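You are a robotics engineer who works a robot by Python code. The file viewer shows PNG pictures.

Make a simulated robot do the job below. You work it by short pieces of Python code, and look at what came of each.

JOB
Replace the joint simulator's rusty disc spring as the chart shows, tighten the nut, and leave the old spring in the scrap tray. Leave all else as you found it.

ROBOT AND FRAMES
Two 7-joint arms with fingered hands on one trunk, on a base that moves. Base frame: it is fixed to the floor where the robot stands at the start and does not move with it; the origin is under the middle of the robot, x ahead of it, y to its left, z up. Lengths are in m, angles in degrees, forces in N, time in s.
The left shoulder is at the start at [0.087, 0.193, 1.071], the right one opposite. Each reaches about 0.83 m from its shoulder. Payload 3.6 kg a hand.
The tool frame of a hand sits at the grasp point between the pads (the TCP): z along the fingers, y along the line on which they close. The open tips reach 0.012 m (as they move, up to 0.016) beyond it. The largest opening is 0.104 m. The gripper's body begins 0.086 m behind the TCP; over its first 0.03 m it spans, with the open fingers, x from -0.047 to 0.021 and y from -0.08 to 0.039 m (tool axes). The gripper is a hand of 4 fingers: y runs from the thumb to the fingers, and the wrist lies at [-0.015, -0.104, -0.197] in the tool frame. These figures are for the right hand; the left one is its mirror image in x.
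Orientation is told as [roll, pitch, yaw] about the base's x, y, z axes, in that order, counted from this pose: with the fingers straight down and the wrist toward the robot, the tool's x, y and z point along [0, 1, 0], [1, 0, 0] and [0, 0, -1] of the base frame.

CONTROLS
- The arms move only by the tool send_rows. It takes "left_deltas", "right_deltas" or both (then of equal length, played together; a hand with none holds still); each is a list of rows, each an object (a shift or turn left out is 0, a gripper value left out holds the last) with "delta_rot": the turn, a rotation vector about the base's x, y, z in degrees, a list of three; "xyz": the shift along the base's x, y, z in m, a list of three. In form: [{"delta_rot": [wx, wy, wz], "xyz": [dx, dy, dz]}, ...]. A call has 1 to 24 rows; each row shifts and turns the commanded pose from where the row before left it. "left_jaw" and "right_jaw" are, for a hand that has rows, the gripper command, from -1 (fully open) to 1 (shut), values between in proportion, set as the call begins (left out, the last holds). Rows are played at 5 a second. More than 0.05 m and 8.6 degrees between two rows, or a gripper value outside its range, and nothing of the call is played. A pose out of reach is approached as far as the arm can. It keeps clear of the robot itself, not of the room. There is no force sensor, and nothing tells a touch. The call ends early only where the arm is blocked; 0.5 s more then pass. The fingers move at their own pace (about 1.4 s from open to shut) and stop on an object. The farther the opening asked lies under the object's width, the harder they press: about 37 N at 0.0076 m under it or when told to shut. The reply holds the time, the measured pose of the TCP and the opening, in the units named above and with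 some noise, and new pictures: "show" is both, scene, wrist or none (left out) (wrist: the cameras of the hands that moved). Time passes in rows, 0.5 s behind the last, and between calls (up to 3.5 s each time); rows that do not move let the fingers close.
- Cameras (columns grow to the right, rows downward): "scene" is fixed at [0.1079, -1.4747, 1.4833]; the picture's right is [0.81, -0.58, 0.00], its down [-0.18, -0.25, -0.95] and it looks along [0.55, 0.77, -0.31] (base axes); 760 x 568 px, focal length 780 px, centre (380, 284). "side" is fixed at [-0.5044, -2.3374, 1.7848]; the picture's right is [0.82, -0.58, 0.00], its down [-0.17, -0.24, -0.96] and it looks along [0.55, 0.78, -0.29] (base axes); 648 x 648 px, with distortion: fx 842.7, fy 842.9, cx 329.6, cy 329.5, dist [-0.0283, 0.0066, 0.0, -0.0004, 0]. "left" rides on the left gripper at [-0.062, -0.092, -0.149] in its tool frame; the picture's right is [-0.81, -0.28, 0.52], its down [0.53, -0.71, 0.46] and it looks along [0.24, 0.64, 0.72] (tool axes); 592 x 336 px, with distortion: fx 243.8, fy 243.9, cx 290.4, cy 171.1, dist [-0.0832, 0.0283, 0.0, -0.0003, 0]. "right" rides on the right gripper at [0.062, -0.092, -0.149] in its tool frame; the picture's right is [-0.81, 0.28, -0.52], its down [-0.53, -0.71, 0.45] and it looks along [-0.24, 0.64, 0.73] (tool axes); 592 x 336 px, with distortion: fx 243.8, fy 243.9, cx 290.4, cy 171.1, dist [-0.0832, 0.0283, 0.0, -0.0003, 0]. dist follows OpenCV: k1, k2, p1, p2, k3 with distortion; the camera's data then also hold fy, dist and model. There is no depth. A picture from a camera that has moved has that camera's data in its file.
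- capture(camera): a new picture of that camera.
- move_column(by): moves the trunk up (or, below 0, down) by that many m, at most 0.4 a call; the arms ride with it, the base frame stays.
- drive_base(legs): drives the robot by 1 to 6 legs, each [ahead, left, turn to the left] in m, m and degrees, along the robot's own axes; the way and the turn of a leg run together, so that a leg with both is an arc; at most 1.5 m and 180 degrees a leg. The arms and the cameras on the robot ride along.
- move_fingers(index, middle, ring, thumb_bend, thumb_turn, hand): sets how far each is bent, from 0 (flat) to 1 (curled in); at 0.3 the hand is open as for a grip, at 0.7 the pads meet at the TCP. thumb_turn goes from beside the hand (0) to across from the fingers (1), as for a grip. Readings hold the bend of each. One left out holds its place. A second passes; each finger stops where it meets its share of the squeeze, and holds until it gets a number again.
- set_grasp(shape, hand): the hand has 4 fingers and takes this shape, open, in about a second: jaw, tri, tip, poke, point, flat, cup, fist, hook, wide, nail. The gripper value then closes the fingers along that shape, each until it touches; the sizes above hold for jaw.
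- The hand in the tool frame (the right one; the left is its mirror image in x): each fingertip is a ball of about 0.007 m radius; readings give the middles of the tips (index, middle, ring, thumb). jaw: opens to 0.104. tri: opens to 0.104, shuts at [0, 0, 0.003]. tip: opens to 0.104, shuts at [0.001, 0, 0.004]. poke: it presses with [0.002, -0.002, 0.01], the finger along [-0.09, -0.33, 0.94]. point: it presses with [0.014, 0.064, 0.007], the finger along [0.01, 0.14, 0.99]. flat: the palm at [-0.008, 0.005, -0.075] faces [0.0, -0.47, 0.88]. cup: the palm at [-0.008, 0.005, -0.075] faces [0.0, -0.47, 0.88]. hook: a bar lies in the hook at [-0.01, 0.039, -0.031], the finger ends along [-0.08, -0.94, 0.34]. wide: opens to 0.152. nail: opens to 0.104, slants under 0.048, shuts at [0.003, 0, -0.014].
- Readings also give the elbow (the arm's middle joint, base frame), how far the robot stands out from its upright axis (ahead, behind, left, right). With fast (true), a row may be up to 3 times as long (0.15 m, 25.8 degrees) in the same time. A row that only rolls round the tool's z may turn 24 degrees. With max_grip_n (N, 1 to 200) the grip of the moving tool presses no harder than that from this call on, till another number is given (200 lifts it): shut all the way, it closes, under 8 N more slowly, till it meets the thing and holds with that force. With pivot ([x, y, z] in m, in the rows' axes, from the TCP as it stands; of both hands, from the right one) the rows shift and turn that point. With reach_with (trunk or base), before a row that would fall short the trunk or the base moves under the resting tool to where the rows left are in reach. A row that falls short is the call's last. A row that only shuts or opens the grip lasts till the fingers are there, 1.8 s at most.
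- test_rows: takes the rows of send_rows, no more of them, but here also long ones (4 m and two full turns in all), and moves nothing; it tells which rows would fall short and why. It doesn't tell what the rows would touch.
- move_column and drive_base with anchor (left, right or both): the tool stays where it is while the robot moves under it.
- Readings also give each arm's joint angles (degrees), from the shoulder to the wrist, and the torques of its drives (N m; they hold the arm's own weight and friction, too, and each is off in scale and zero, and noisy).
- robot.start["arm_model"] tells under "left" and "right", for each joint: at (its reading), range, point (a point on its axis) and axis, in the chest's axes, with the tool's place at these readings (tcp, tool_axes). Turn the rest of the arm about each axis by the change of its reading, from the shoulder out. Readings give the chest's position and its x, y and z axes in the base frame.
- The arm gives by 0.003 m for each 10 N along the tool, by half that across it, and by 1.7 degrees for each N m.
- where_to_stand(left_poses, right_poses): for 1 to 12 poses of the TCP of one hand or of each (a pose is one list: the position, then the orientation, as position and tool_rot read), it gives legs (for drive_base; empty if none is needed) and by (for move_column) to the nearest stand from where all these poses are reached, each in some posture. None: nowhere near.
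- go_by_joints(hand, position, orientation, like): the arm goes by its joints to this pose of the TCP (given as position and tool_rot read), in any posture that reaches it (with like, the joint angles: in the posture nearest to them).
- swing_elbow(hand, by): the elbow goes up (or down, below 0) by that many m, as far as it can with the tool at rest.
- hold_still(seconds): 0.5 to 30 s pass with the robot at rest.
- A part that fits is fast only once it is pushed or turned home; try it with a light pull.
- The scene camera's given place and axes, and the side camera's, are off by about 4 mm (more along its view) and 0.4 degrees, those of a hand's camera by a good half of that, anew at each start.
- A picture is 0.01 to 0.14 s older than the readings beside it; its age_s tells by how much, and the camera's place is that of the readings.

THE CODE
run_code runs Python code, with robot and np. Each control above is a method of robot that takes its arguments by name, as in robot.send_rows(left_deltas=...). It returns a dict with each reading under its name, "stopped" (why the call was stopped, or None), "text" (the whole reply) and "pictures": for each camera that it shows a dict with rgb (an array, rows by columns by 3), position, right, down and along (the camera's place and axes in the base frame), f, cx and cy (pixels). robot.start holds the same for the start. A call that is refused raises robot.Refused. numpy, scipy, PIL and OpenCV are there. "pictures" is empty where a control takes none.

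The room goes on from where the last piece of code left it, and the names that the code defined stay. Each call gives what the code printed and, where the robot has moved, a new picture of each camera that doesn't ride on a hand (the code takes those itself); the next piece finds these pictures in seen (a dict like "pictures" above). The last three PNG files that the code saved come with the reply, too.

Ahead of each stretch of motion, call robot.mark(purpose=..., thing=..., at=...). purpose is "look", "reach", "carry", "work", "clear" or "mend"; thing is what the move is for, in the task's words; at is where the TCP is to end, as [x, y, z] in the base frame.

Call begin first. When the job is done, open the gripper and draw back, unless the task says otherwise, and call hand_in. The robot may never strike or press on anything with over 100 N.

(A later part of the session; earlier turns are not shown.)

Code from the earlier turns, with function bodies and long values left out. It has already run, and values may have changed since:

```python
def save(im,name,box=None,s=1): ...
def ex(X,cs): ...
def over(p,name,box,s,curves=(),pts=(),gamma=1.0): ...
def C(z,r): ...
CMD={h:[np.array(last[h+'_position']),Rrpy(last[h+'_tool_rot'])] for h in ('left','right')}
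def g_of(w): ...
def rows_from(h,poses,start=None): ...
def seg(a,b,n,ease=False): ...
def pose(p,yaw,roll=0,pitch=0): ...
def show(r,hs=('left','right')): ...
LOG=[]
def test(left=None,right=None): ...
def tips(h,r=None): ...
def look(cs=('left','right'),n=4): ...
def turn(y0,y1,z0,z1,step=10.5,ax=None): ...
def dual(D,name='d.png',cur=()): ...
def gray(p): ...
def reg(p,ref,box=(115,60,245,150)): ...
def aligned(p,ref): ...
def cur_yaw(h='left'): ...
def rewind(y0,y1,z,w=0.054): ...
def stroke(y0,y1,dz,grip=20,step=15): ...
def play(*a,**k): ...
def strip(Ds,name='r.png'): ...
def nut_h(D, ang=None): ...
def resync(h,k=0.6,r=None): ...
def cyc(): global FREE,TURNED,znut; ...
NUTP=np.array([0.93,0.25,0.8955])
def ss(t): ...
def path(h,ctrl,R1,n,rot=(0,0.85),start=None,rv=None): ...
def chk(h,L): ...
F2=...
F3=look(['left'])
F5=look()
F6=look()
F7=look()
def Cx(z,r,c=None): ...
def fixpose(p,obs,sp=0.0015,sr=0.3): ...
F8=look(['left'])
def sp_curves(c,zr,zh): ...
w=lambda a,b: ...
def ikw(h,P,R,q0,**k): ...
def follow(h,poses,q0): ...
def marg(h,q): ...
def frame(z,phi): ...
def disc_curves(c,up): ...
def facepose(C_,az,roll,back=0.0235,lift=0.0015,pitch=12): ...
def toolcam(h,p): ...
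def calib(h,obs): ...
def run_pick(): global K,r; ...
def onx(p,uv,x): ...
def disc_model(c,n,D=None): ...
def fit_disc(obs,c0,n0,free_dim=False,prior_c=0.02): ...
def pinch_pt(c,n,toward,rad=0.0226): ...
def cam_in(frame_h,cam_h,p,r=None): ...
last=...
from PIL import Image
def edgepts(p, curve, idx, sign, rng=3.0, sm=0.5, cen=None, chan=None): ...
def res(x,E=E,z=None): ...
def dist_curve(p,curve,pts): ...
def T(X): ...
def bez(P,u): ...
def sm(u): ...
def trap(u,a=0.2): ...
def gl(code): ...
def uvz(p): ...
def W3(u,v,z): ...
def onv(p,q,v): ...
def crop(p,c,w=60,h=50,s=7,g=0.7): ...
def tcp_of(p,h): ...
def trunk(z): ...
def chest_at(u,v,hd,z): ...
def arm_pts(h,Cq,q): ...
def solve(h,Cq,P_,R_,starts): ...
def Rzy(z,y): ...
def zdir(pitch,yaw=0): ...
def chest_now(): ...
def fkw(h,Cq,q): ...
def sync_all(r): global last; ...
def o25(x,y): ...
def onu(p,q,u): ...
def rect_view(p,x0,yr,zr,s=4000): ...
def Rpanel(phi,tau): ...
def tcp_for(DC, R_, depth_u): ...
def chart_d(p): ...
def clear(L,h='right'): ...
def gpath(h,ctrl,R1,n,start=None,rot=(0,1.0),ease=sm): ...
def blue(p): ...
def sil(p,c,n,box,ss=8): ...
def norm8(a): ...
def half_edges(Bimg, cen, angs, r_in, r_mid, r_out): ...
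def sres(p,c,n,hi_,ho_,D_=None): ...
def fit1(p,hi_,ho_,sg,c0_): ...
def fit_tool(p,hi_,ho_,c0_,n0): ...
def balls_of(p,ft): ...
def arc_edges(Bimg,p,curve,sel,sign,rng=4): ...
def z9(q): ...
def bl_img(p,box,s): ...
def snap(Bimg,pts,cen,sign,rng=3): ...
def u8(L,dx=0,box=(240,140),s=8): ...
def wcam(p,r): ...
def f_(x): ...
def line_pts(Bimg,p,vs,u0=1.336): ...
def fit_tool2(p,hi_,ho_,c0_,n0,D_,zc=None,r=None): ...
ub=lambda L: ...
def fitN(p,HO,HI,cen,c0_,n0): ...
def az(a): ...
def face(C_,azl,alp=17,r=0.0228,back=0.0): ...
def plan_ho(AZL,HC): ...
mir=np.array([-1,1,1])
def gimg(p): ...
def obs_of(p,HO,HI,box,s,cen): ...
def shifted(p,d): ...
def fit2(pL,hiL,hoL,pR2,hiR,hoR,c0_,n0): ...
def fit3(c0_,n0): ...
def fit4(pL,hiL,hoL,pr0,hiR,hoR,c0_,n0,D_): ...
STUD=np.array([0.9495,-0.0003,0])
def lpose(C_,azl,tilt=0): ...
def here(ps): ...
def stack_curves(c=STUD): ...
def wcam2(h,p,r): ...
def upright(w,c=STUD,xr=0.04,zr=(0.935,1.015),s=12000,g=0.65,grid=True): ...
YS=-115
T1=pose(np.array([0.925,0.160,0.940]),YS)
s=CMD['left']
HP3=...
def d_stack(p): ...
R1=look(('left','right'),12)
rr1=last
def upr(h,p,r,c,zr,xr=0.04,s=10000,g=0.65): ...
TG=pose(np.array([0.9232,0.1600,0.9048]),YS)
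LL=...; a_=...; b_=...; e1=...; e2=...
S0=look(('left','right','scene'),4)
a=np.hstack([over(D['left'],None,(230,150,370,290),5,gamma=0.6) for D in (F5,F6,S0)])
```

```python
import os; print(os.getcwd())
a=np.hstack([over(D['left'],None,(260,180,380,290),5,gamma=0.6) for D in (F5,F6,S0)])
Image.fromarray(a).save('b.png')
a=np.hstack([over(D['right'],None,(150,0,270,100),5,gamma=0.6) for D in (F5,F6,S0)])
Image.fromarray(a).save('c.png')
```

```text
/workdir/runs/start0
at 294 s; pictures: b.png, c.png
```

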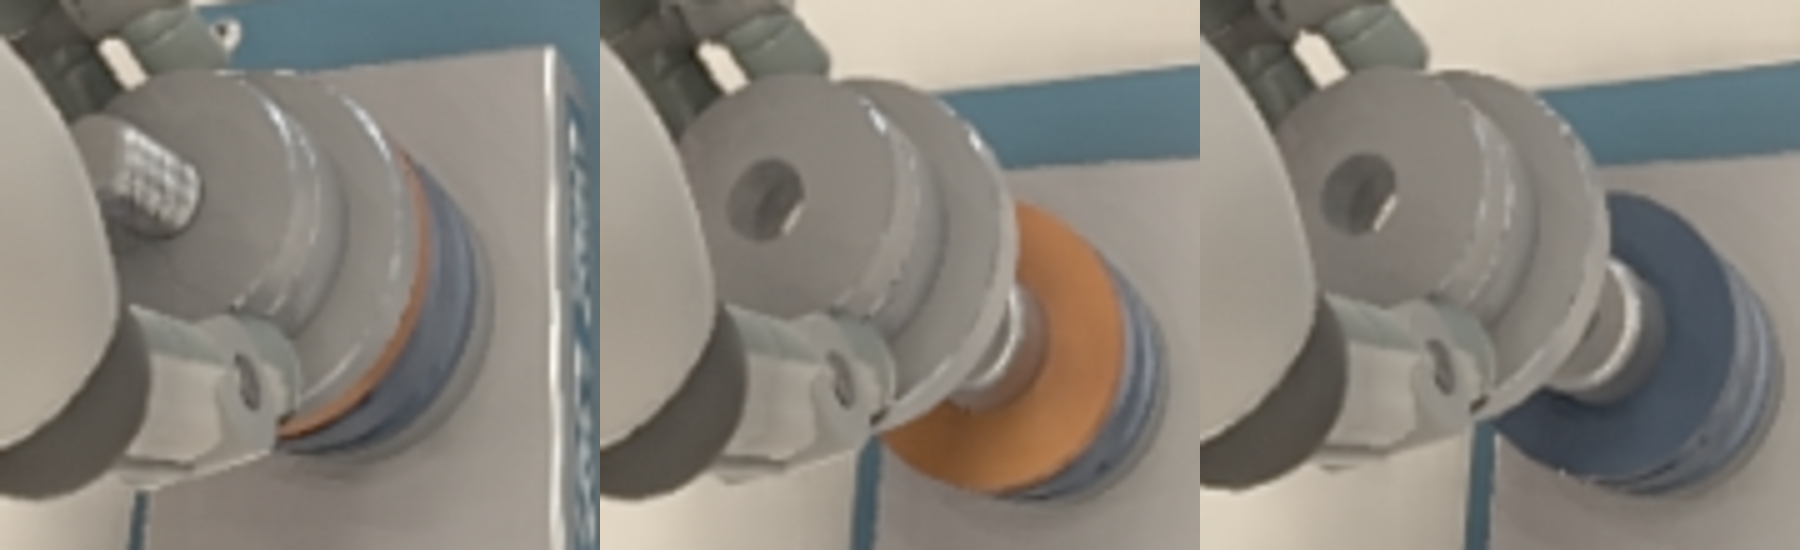

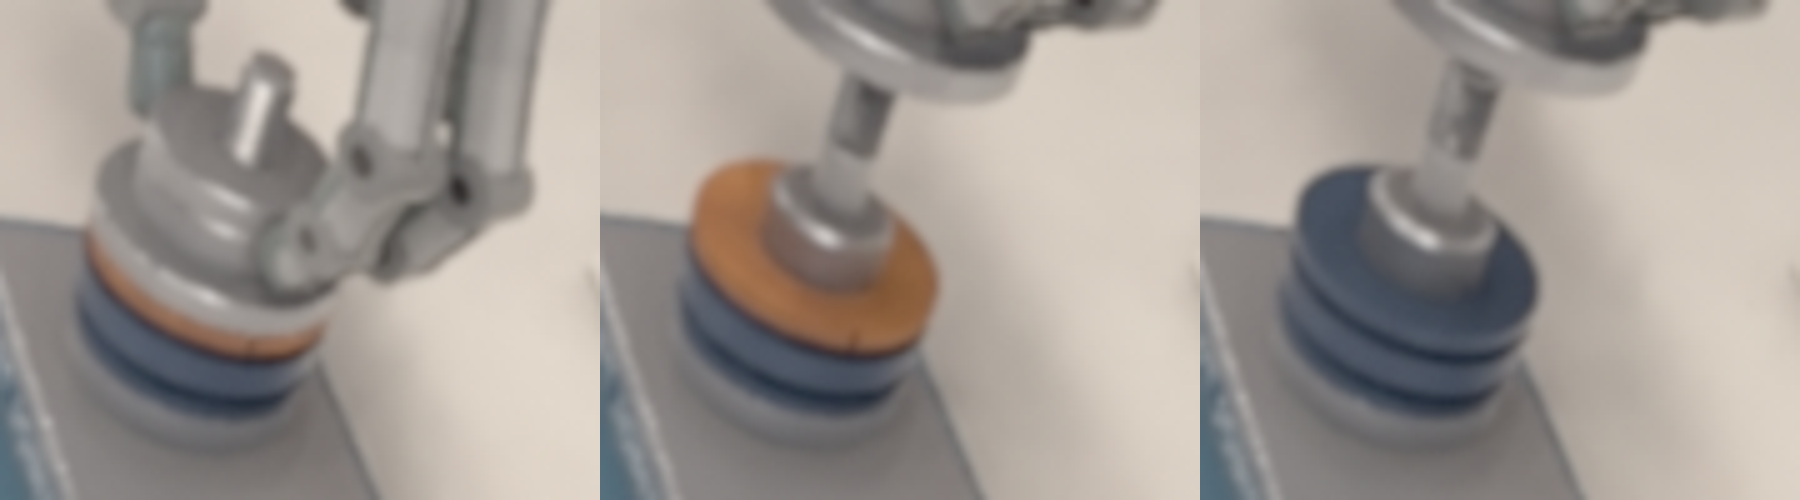

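```python
ims=[]
for D,r in ((F6,LOG[23]),(S0,last)):
    im,e=upr('right',D['right'],r,STUD,(0.94,1.05),xr=0.045,s=8000); ims.append(im); print(e)
Image.fromarray(np.hstack(ims)).save('a.png')
ims=[]
for D,r in ((F5,LOG[22]),(F6,LOG[23]),(S0,last)):
    im,e=upr('left',D['left'],r,STUD,(0.91,1.08),xr=0.04,s=6000); ims.append(im); print(e)
Image.fromarray(np.hstack(ims)).save('b.png')
```

```text
[ 0.83073788 -0.55666379  0.        ]
[ 0.83227068 -0.55436947  0.        ]
[-0.60022245 -0.79983312  0.        ]
[-0.58073971 -0.8140893   0.        ]
[-0.59816279 -0.80137462  0.        ]
at 294 s; pictures: a.png, b.png
```

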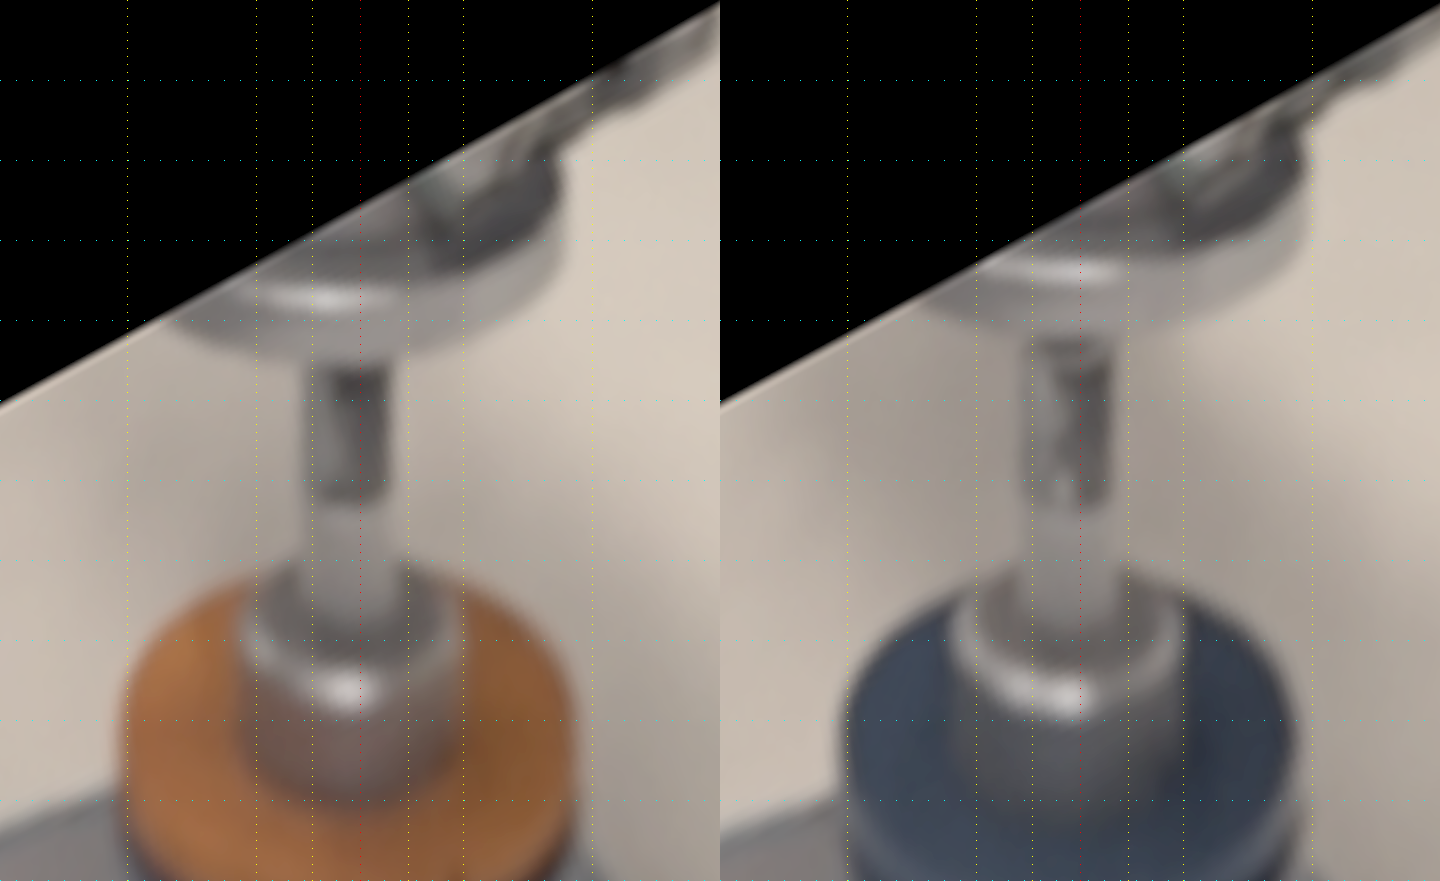

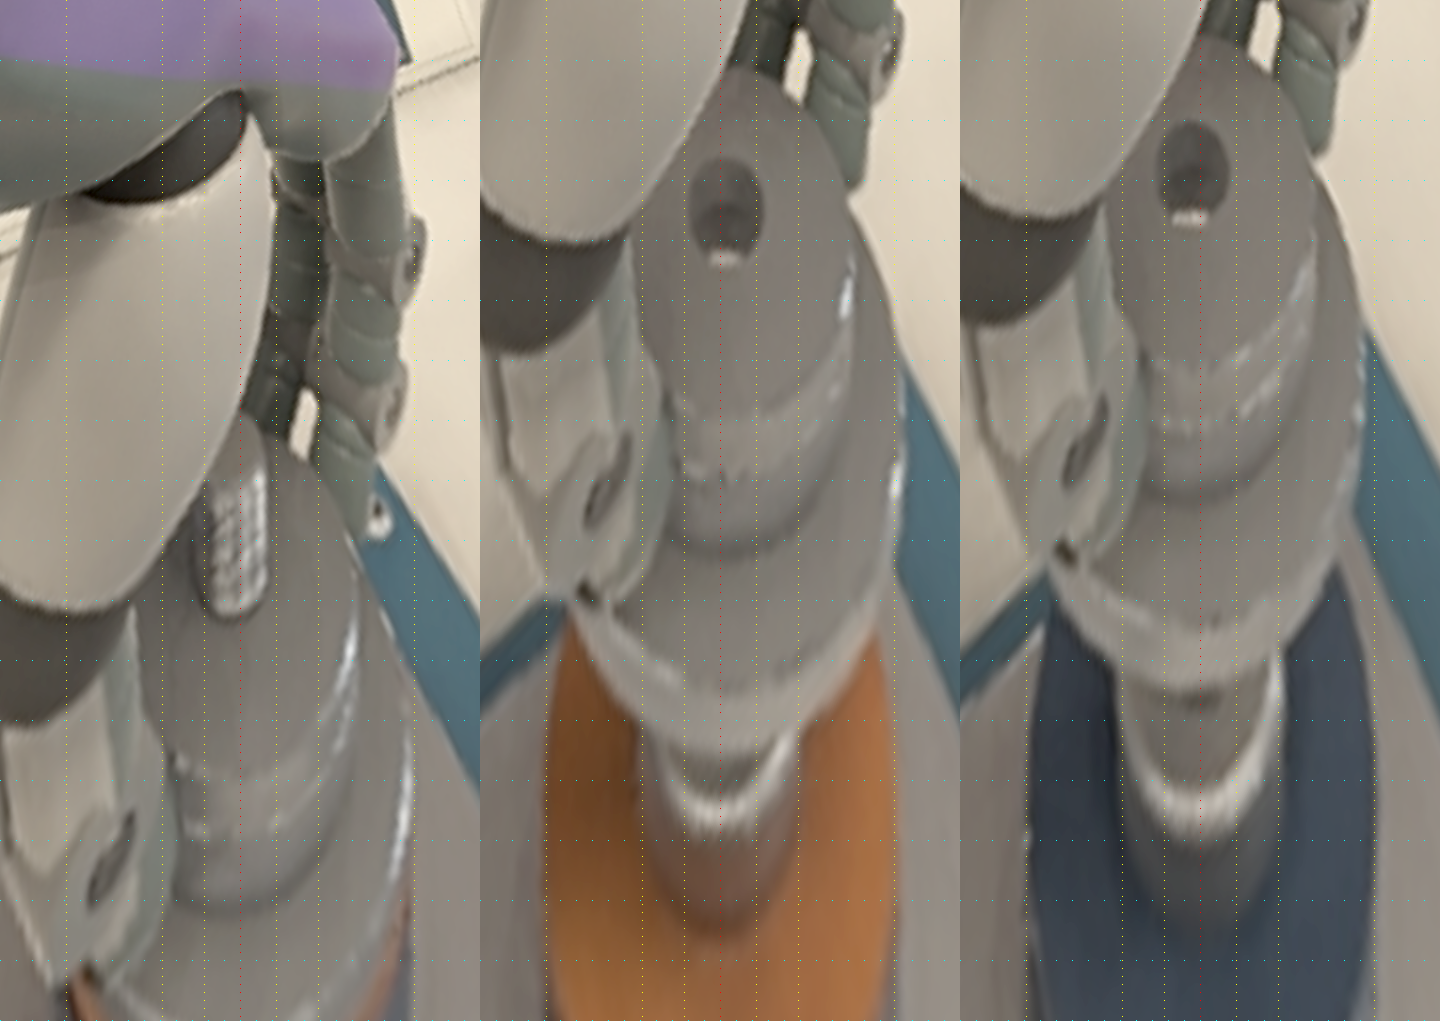

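```python
robot.mark(purpose='carry',thing='sleeve',at=[0.9498,-0.0005,0.982])
tgt=pose([0.9479,-0.0006,1.017],-70)
L=gpath('left',[np.array([0.9479,-0.0006,1.038]),tgt[0]],tgt[1],5)
r=play(left=L)
S1=look(('left','right'),4)
print(last['left_position'],last['left_tool_rot'],last['left_width'])
im1,e=upr('right',S1['right'],last,STUD,(0.94,1.05),xr=0.045,s=8000)
im2,e=upr('left',S1['left'],last,STUD,(0.94,1.05),xr=0.045,s=8000)
Image.fromarray(np.hstack([im1,im2])).save('a.png')
a=np.hstack([over(D['left'],None,(260,180,380,290),5,gamma=0.6) for D in (F5,S0,S1)])
Image.fromarray(a).save('b.png')
```

```text
t 295.4 stopped None
left [0.9503, 0.002, 1.0165] [0.0, -0.1, -69.9] w 0.0332 | err mm [ 2.4  2.6 -0.5] deg [-0.1 -0.   0.1]
   tips [[-0.0087, 0.0242, 0.0036], [0.0091, 0.0239, 0.0042], [0.026, -0.0038, -0.0654], [0.0004, -0.0247, 0.0033]] bend [0.57, 0.57, 1.0, 0.57, 1.0]
   q [142.1, 26.8, -127.0, 102.6, 111.5, -26.5, 0.2] tau [14.65, -0.06, 7.44, -1.05, 0.09, 1.26, 0.06] elb [0.8124, 0.3434, 1.3324]
[0.9503, 0.002, 1.0165] [0.0, -0.1, -69.9] 0.0332
at 295 s; pictures: scene, side, a.png, b.png
```

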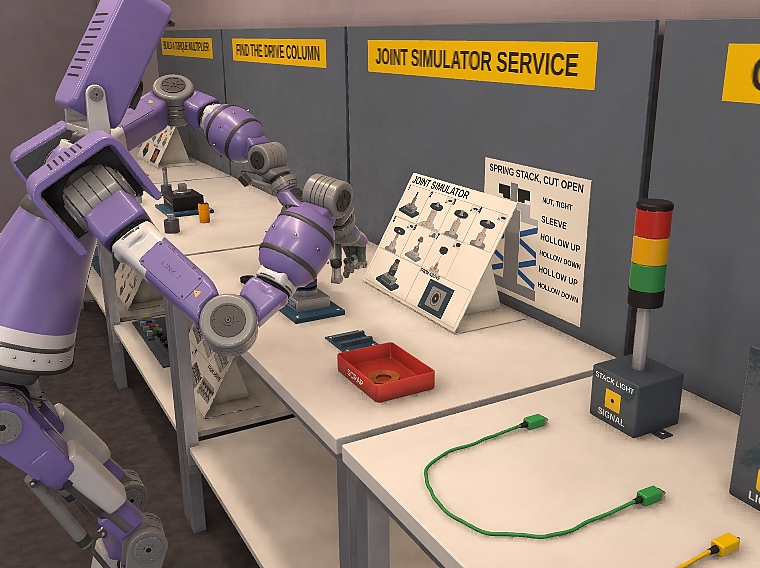

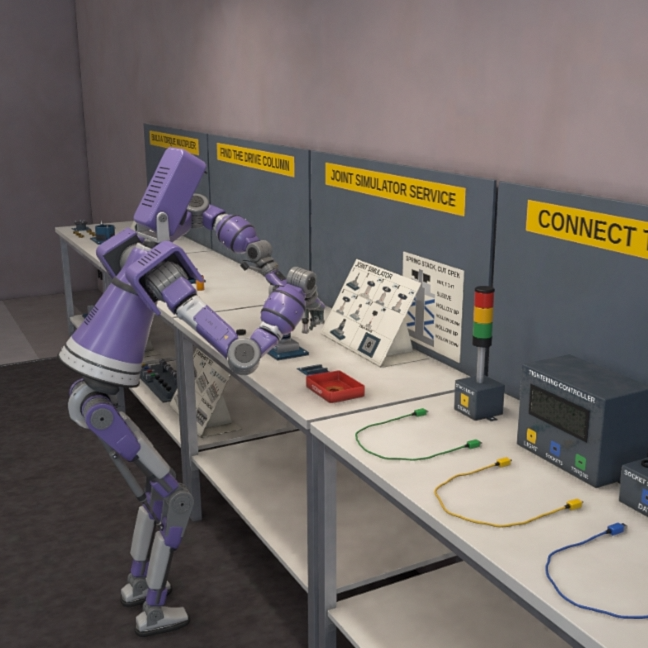

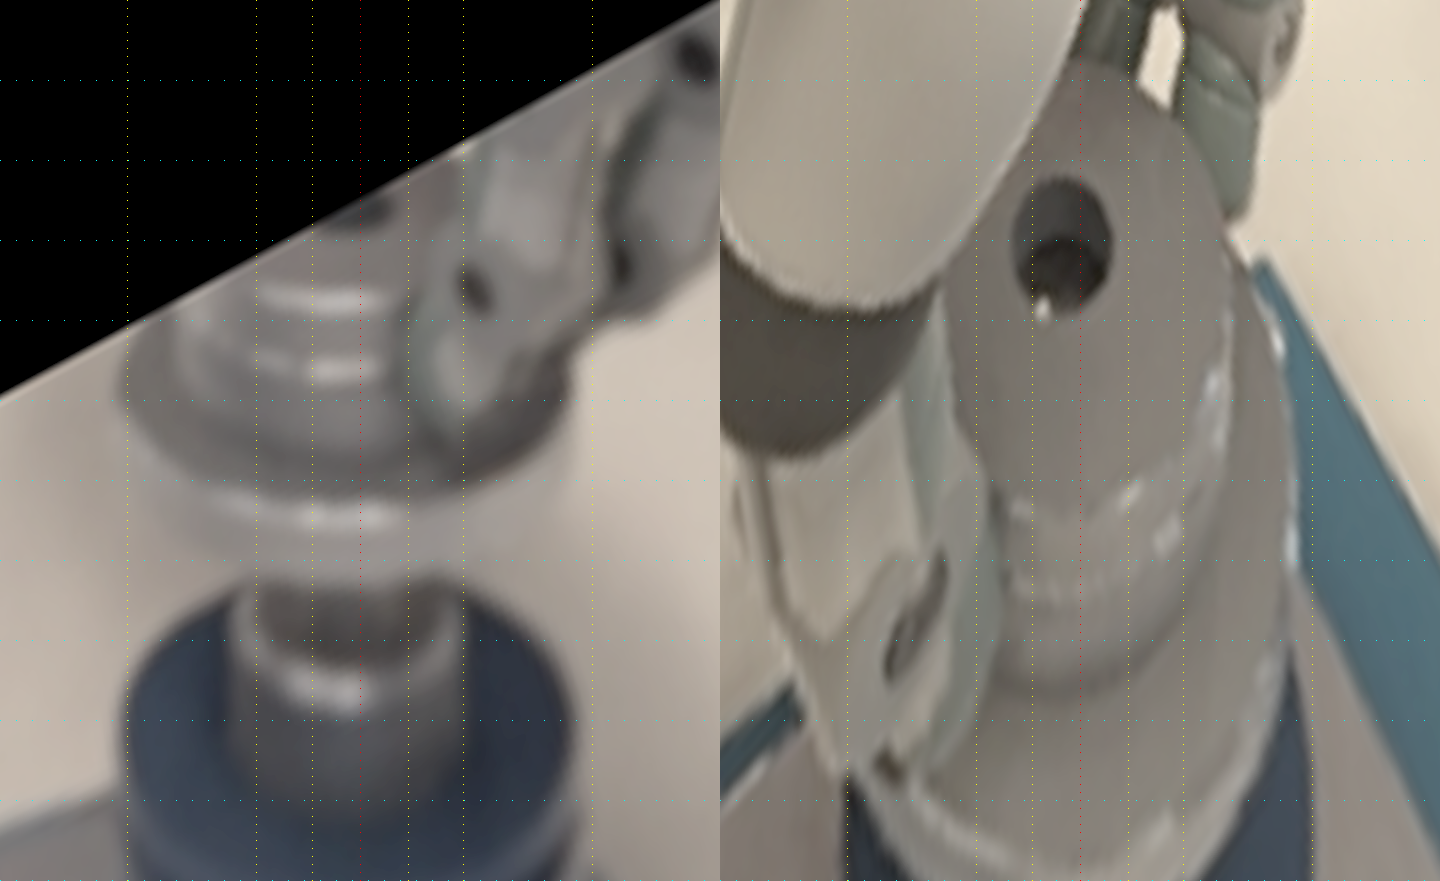

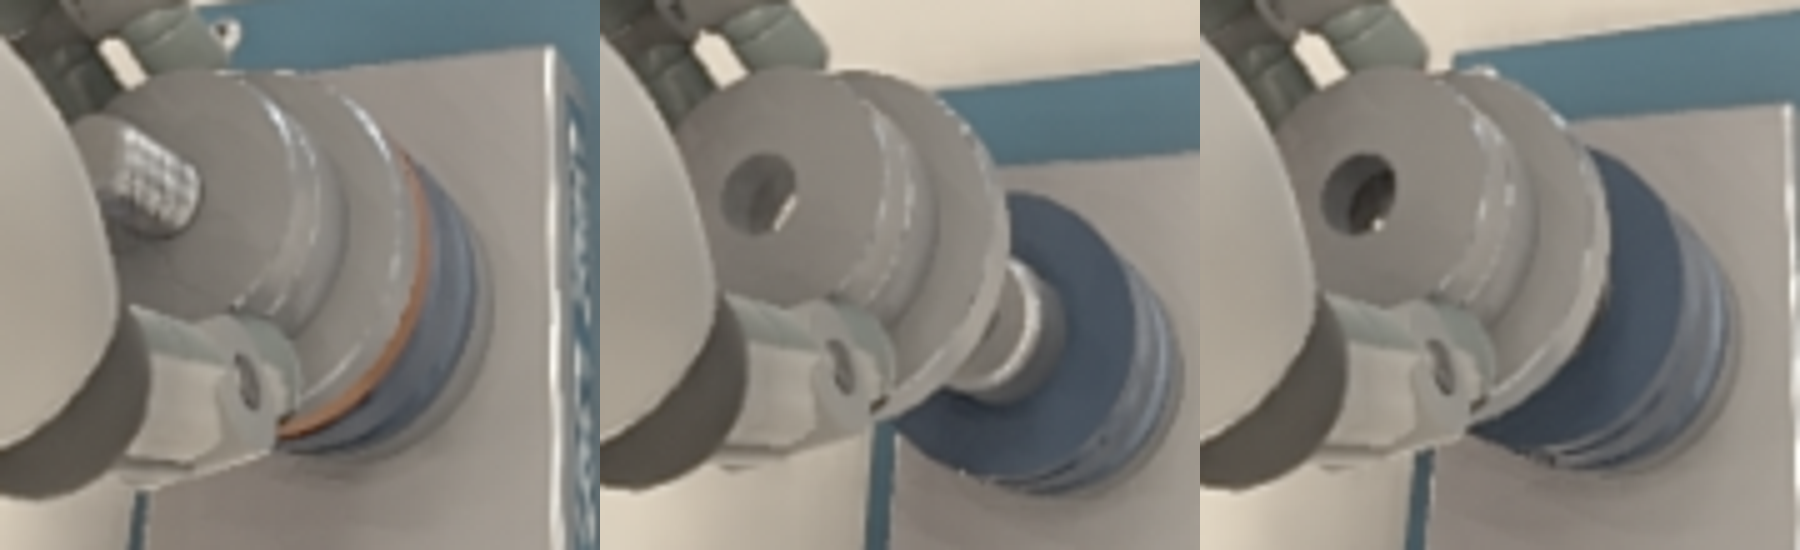

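```python
robot.mark(purpose='carry',thing='sleeve',at=[0.9498,-0.0005,0.982])
xy=[0.9472,-0.0021]
L=[pose(xy+[z],-70) for z in (1.0145,1.0115,1.008,1.004,1.000)]
r=play(left=L)
S2=look(('left','right'),4)
im1,e=upr('right',S2['right'],last,STUD,(0.94,1.05),xr=0.045,s=8000)
im2,e=upr('left',S2['left'],last,STUD,(0.94,1.05),xr=0.045,s=8000)
Image.fromarray(np.hstack([im1,im2])).save('a.png')
a=np.hstack([over(D['left'],None,(260,180,380,290),5,gamma=0.6) for D in (F5,S1,S2)])
Image.fromarray(a).save('b.png')
```

```text
t 296.7 stopped None
left [0.9476, 0.0001, 0.9976] [0.0, 0.0, -69.9] w 0.0326 | err mm [ 0.4  2.2 -2.4] deg [0.  0.  0.1]
   tips [[-0.0087, 0.0242, 0.0036], [0.0089, 0.0236, 0.0047], [0.026, -0.0038, -0.0654], [0.0012, -0.025, 0.0029]] bend [0.57, 0.56, 1.0, 0.58, 1.0]
   q [140.1, 26.4, -127.4, 102.9, 107.2, -25.0, 3.3] tau [14.3, -0.35, 7.87, -1.12, 0.15, 1.39, 0.05] elb [0.8171, 0.3414, 1.3211]
at 297 s; pictures: scene, side, a.png, b.png
```

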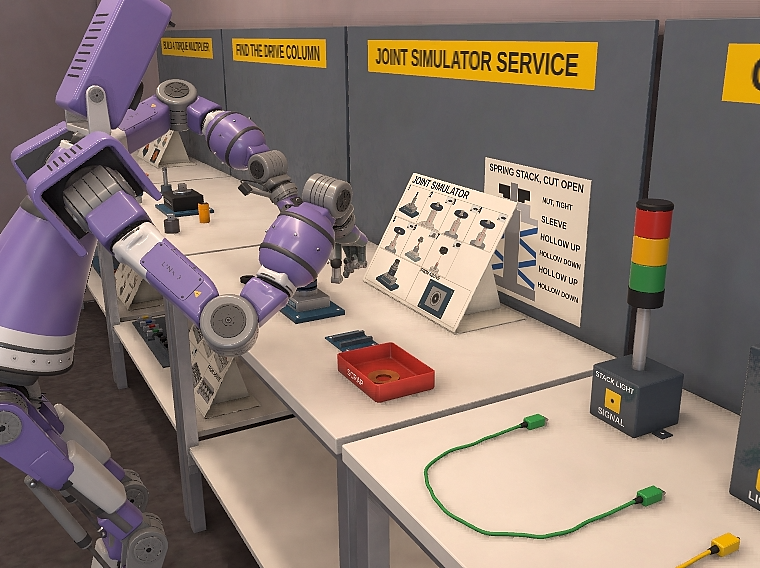

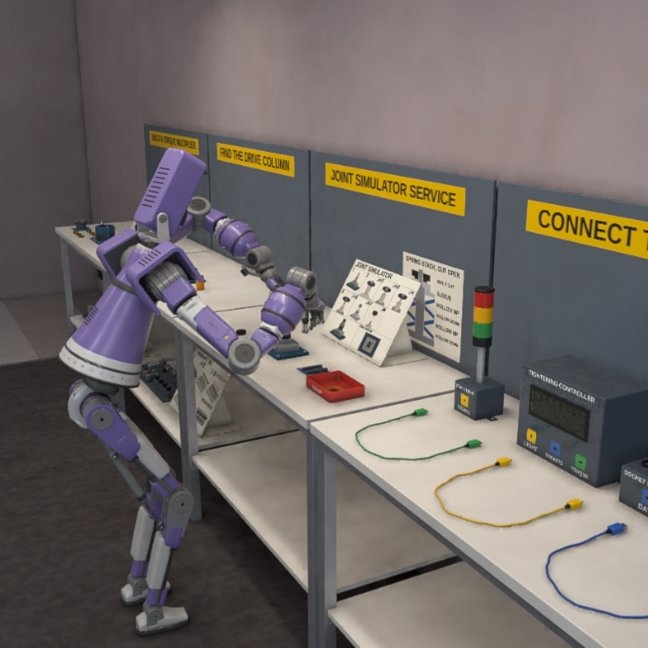

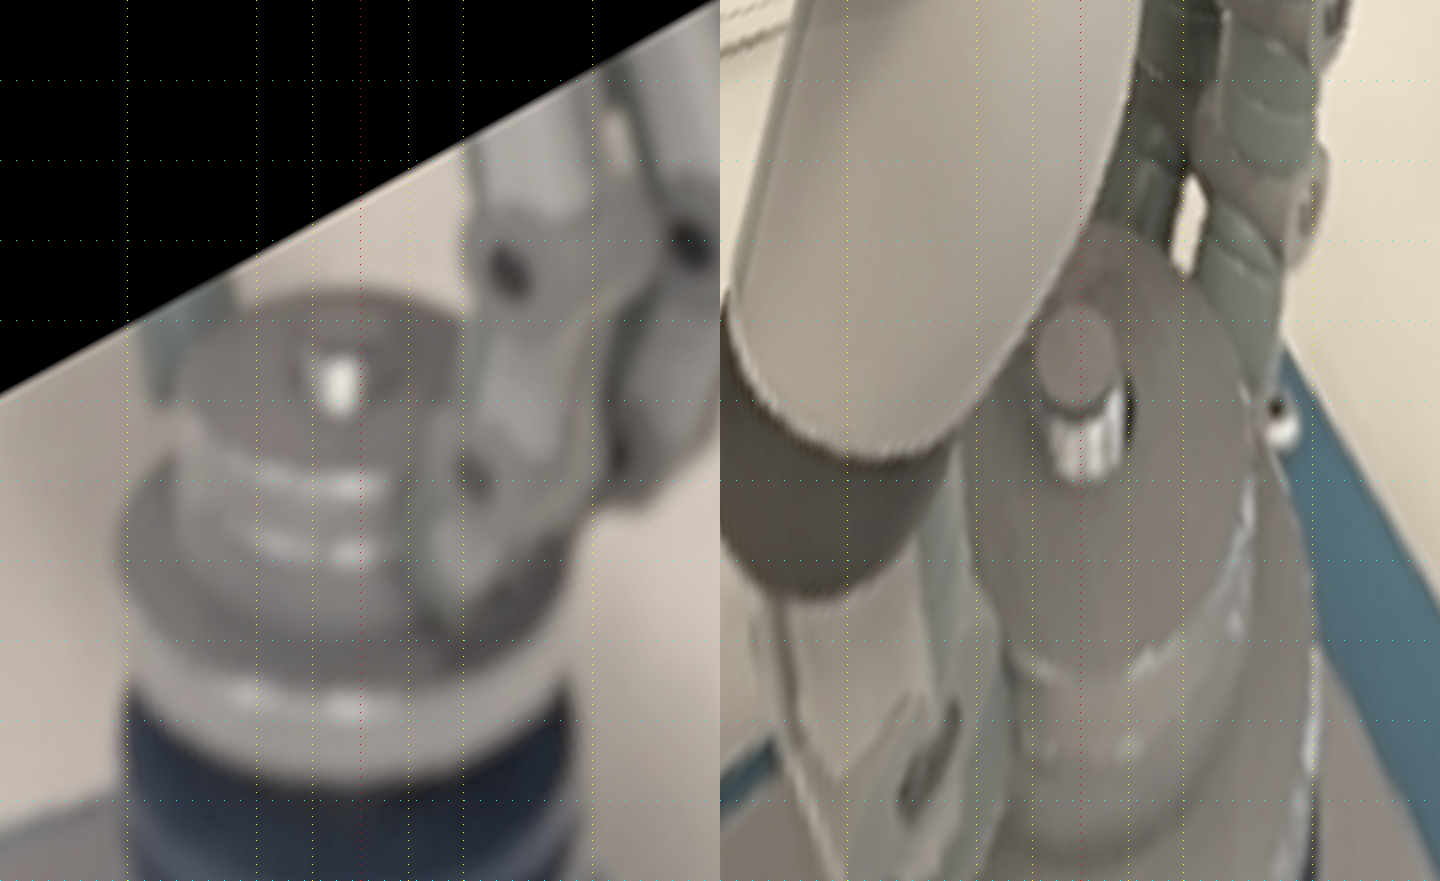

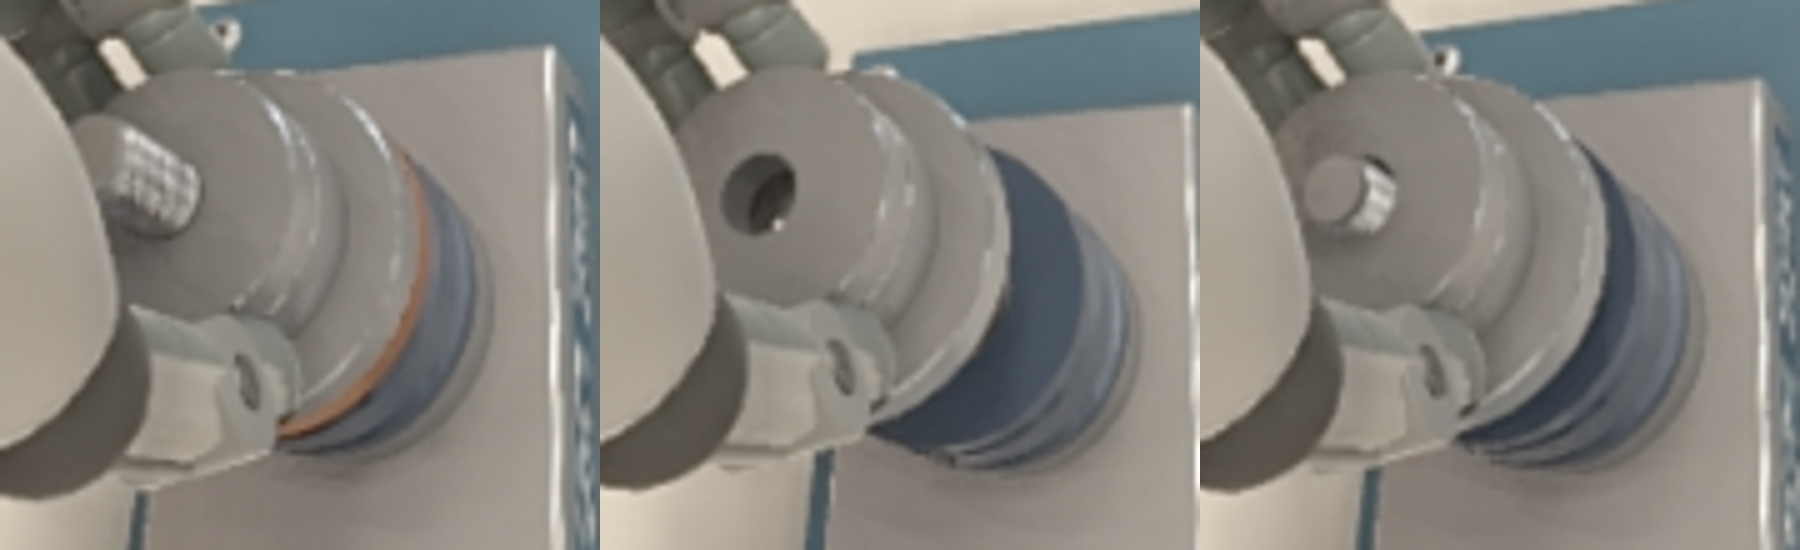

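```python
robot.mark(purpose='carry',thing='sleeve',at=[0.9498,-0.0005,0.982])
xy=[0.9480,-0.0018]
L=[pose(xy+[z],-70) for z in (0.996,0.9915,0.9875,0.9848,0.983)]
r=play(left=L)
S3=look(('left','right'),4)
a=np.hstack([over(D['right'],None,(150,0,270,100),5,gamma=0.6) for D in (F5,S3)])
Image.fromarray(a).save('a.png')
a=np.hstack([over(D['left'],None,(260,180,380,290),5,gamma=0.6) for D in (F5,S2,S3)])
Image.fromarray(a).save('b.png')
```

```text
t 298.2 stopped None
left [0.9495, 0.0001, 0.9824] [0.0, -0.2, -69.8] w 0.0326 | err mm [ 1.5  1.9 -0.6] deg [-0.2 -0.1  0.2]
   tips [[-0.0085, 0.0226, 0.0037], [0.0089, 0.0236, 0.0047], [0.026, -0.0038, -0.0654], [0.0012, -0.025, 0.0036]] bend [0.57, 0.57, 1.0, 0.57, 1.0]
   q [136.7, 27.2, -125.4, 102.5, 102.2, -25.7, 5.8] tau [12.78, -0.64, 6.43, -0.54, 0.13, 0.73, -0.04] elb [0.8238, 0.3421, 1.3073]
at 298 s; pictures: scene, side, a.png, b.png
```

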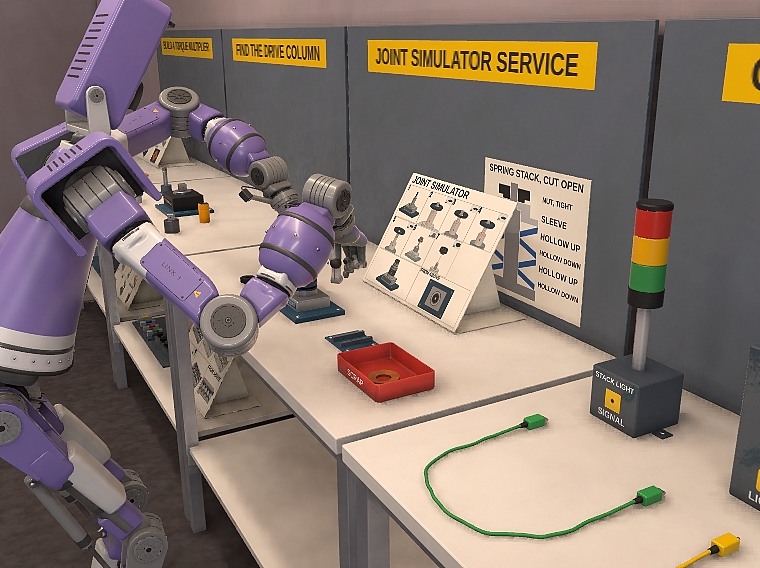

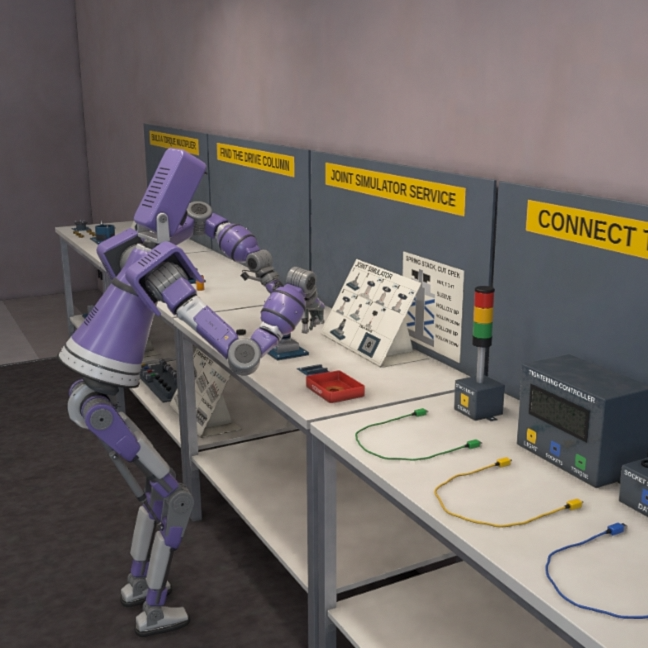

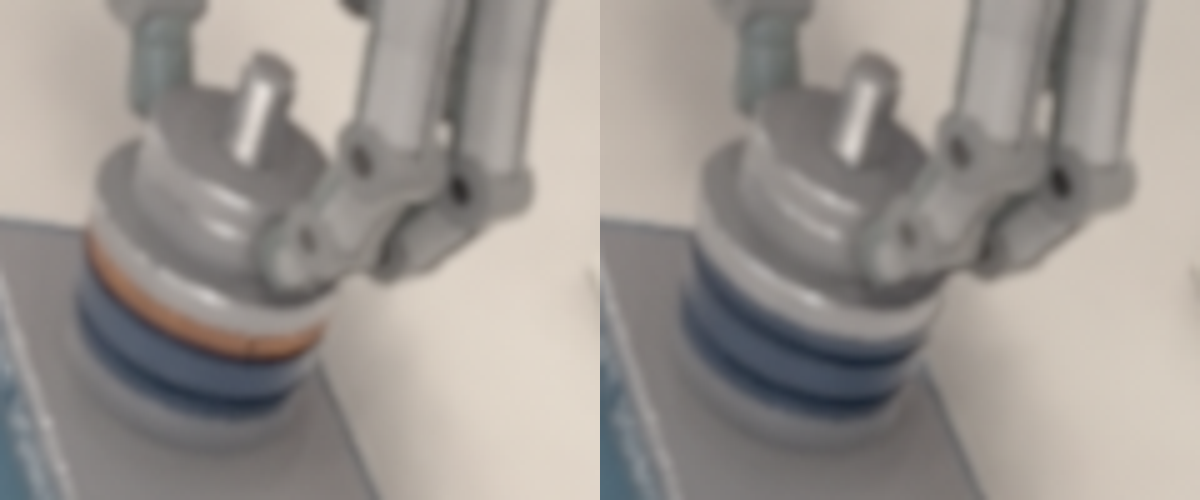

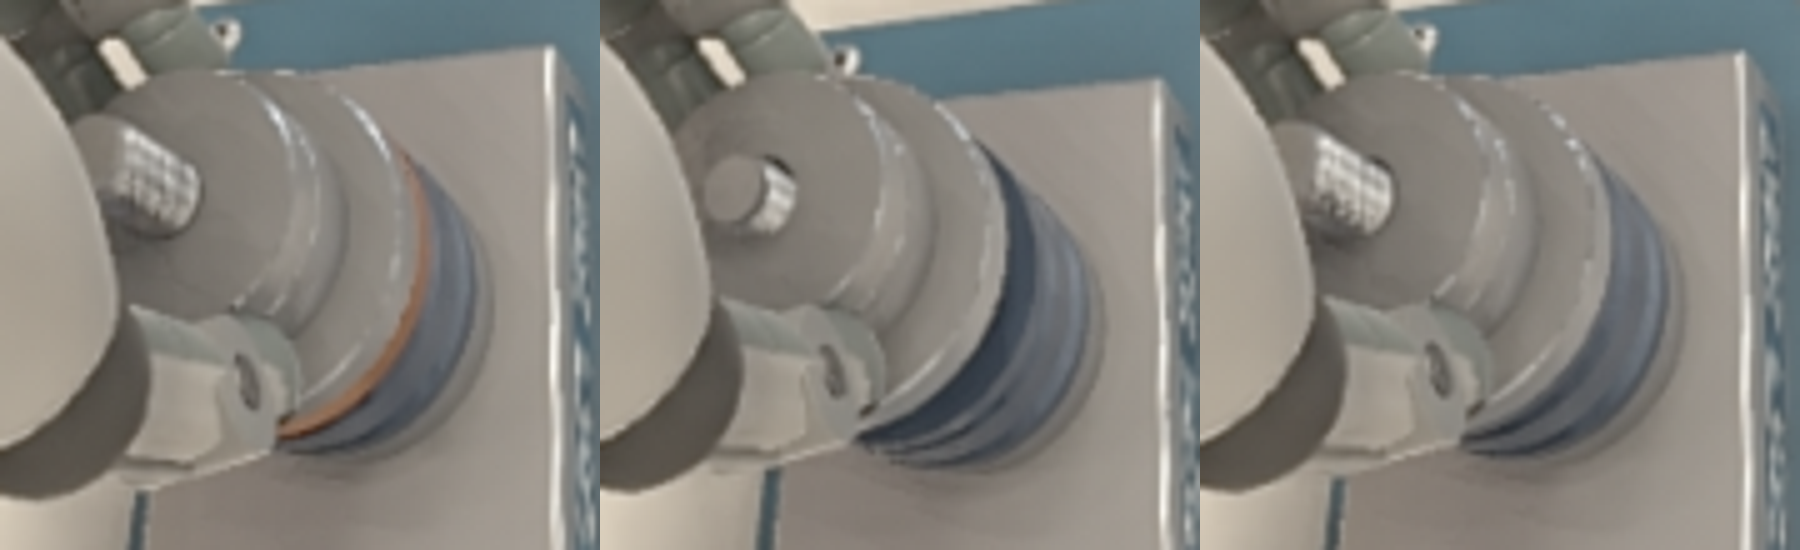

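```python
print(last["left joints allow a turn about the tool's z of"])
P=[pose([0.9498,-0.0005,1.04],-70),pose([0.93,0.25,0.93],-70),pose([0.93,0.25,0.8955],-70),pose([0.93,0.25,0.93],-70),pose([0.94,0.12,1.04],5),pose([0.9498,-0.0005,1.04],80),pose([0.9498,-0.0005,1.005],80),pose([0.9498,-0.0005,1.005],0),pose([0.9498,-0.0005,1.005],-90),pose([0.9498,-0.0005,1.005],-170),pose([0.9498,-0.0005,1.005],-190)]
t=test(left=P)
save(np.hstack([F2['left']['rgb'],F3['left']['rgb']]),'a.png',s=1.5)
print(LOG[19]['left_position'],LOG[20]['left_position'],LOG[19]['left_width'],LOG[20]['left_width'])
print(NUTP)
```

```text
[150.0, 0.0]
every row is in reach
left fingertips at the last pose, as now bent (base frame): [[0.93, 0.014, 1.0], [0.925, -0.004, 1.0], [0.95, -0.025, 1.069], [0.975, -0.005, 1.001]]
[0.9287, 0.2495, 0.8943] [0.9284, 0.2506, 0.9252] 0.0286 0.0622
[0.93   0.25   0.8955]
at 298 s; pictures: scene, side, a.png
```

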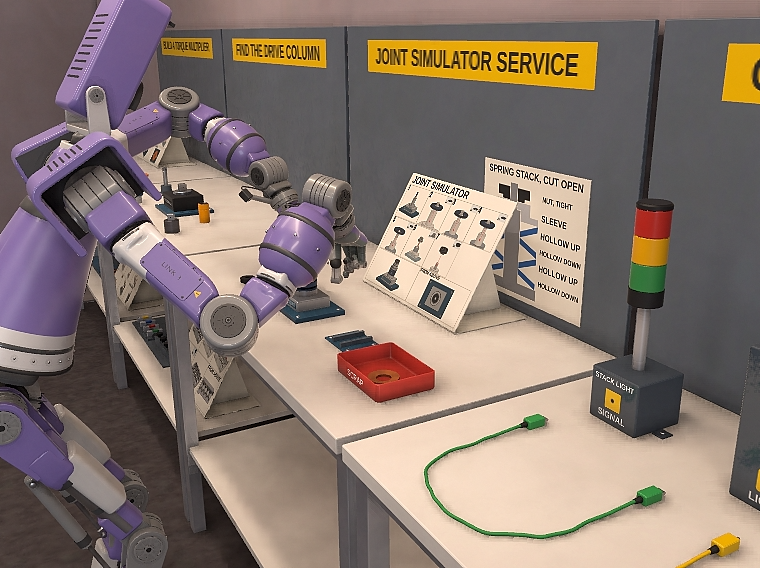

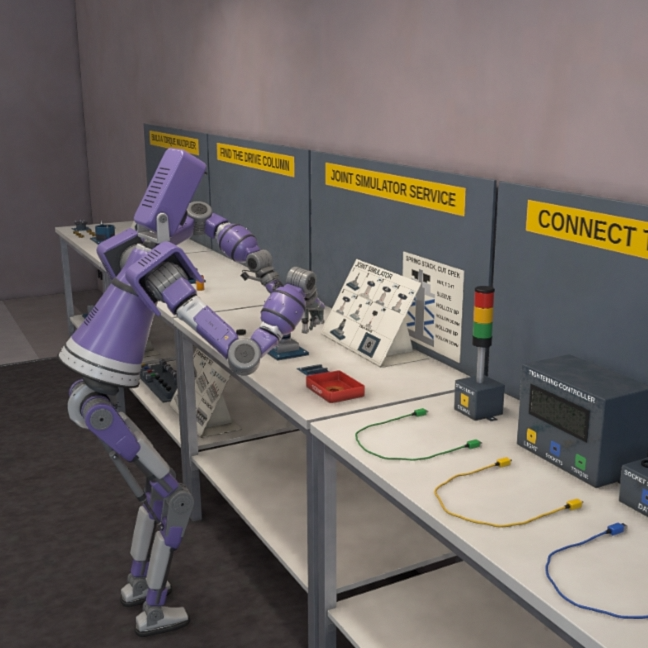

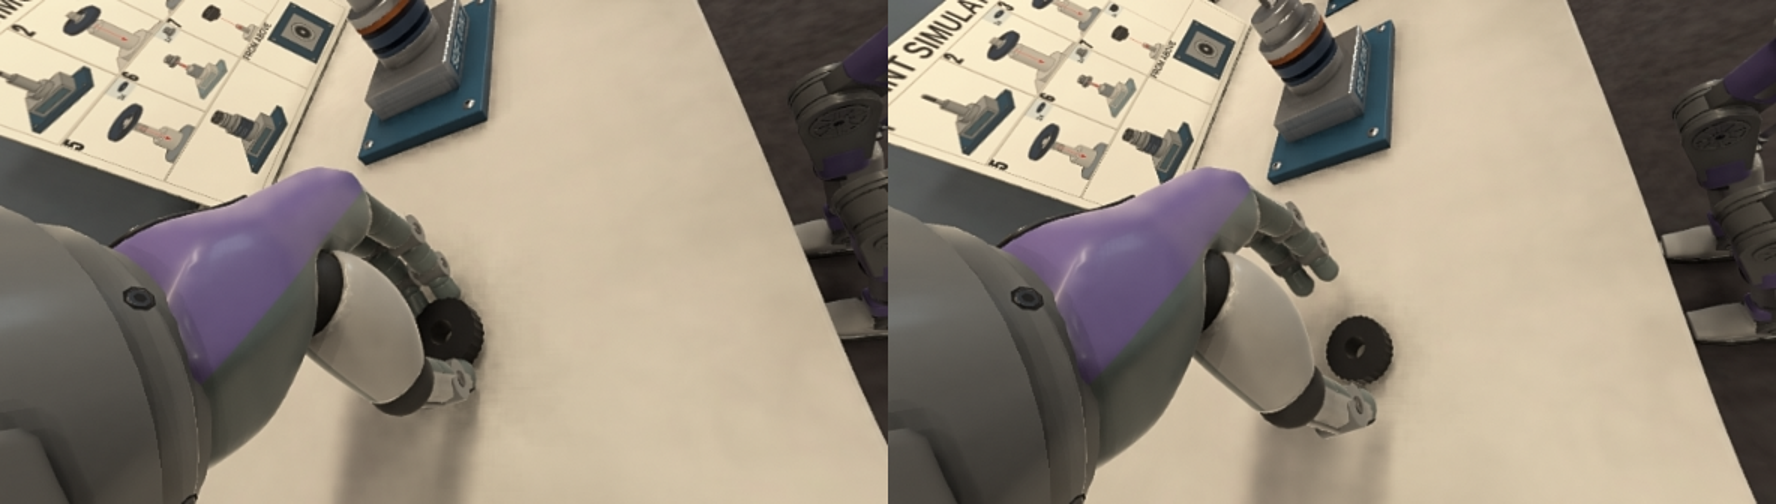

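```python
robot.mark(purpose='clear',thing='sleeve',at=[0.9495,0.0,1.03])
r=play(left=[CMD['left']],lj=g_of(0.062))
robot.mark(purpose='reach',thing='nut',at=[0.9287,0.2495,0.8945])
s=CMD['left'][0].copy()
tg=np.array([0.9275,0.2490,0.926])
L=gpath('left',[s+[0,0,0.075],s+[0,0.01,0.09],np.array([tg[0],0.2,1.05]),tg+[0,0,0.06],tg],CMD['left'][1],15)
for p in L: print(np.round(p[0],3),end=' ')
chk('left',L)
r=play(left=L)
S4=look(('left','right'),4)
a=np.hstack([over(D['left'],None,(250,160,370,300),5,gamma=0.6) for D in (F3,S4)])
Image.fromarray(a).save('a.png')
a=np.hstack([over(D['right'],None,(150,0,270,100),5,gamma=0.6) for D in (F3,S4)])
Image.fromarray(a).save('b.png')
```

```text
t 299.6 stopped None
left [0.9477, -0.0007, 0.9815] [0.0, -0.1, -69.9] w 0.0617 | err mm [-0.3  1.1 -1.5] deg [-0.1 -0.   0.1]
   tips [[-0.0093, 0.0383, 0.0037], [0.0086, 0.0381, 0.0042], [0.0251, -0.0073, -0.0562], [0.0004, -0.0388, 0.0033]] bend [0.47, 0.46, 0.95, 0.46, 1.0]
   q [136.7, 27.1, -125.5, 102.4, 102.1, -25.7, 5.9] tau [13.54, -0.11, 6.91, -0.64, 0.12, 0.74, 0.01] elb [0.8238, 0.3421, 1.3073]
[ 0.948 -0.002  0.988] [ 0.948 -0.001  1.   ] [0.948 0.001 1.016] [0.947 0.008 1.031] [0.946 0.025 1.043] [0.943 0.052 1.049] [0.94  0.09  1.047] [0.936 0.133 1.037] [0.932 0.175 1.02 ] [0.93  0.208 1.   ] [0.928 0.231 0.978] [0.928 0.243 0.957] [0.928 0.248 0.941] [0.928 0.249 0.93 ] [0.928 0.249 0.926] max step 0.0446 0.0 15
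t 303.1 stopped None
left [0.9281, 0.2517, 0.9238] [0.0, -0.1, -69.9] w 0.0618 | err mm [ 0.6  2.7 -2.2] deg [-0.1 -0.   0.1]
   tips [[-0.0093, 0.0383, 0.0037], [0.0086, 0.0381, 0.0042], [0.0251, -0.0073, -0.0562], [0.0004, -0.0388, 0.0033]] bend [0.46, 0.46, 0.95, 0.46, 0.99]
   q [127.5, 71.2, -123.1, 110.0, 111.1, -37.3, -39.3] tau [9.46, -1.38, 7.14, 1.2, 0.33, 0.54, 0.02] elb [0.6978, 0.5291, 1.2239]
Traceback (most recent call last):
  File "code150", line 14, in <module>
    a=np.hstack([over(D['right'],None,(150,0,270,100),5,gamma=0.6) for D in (F3,S4)])
                      ~^^^^^^^^^
KeyError: 'right'
at 303 s; pictures: scene, side, a.png
```

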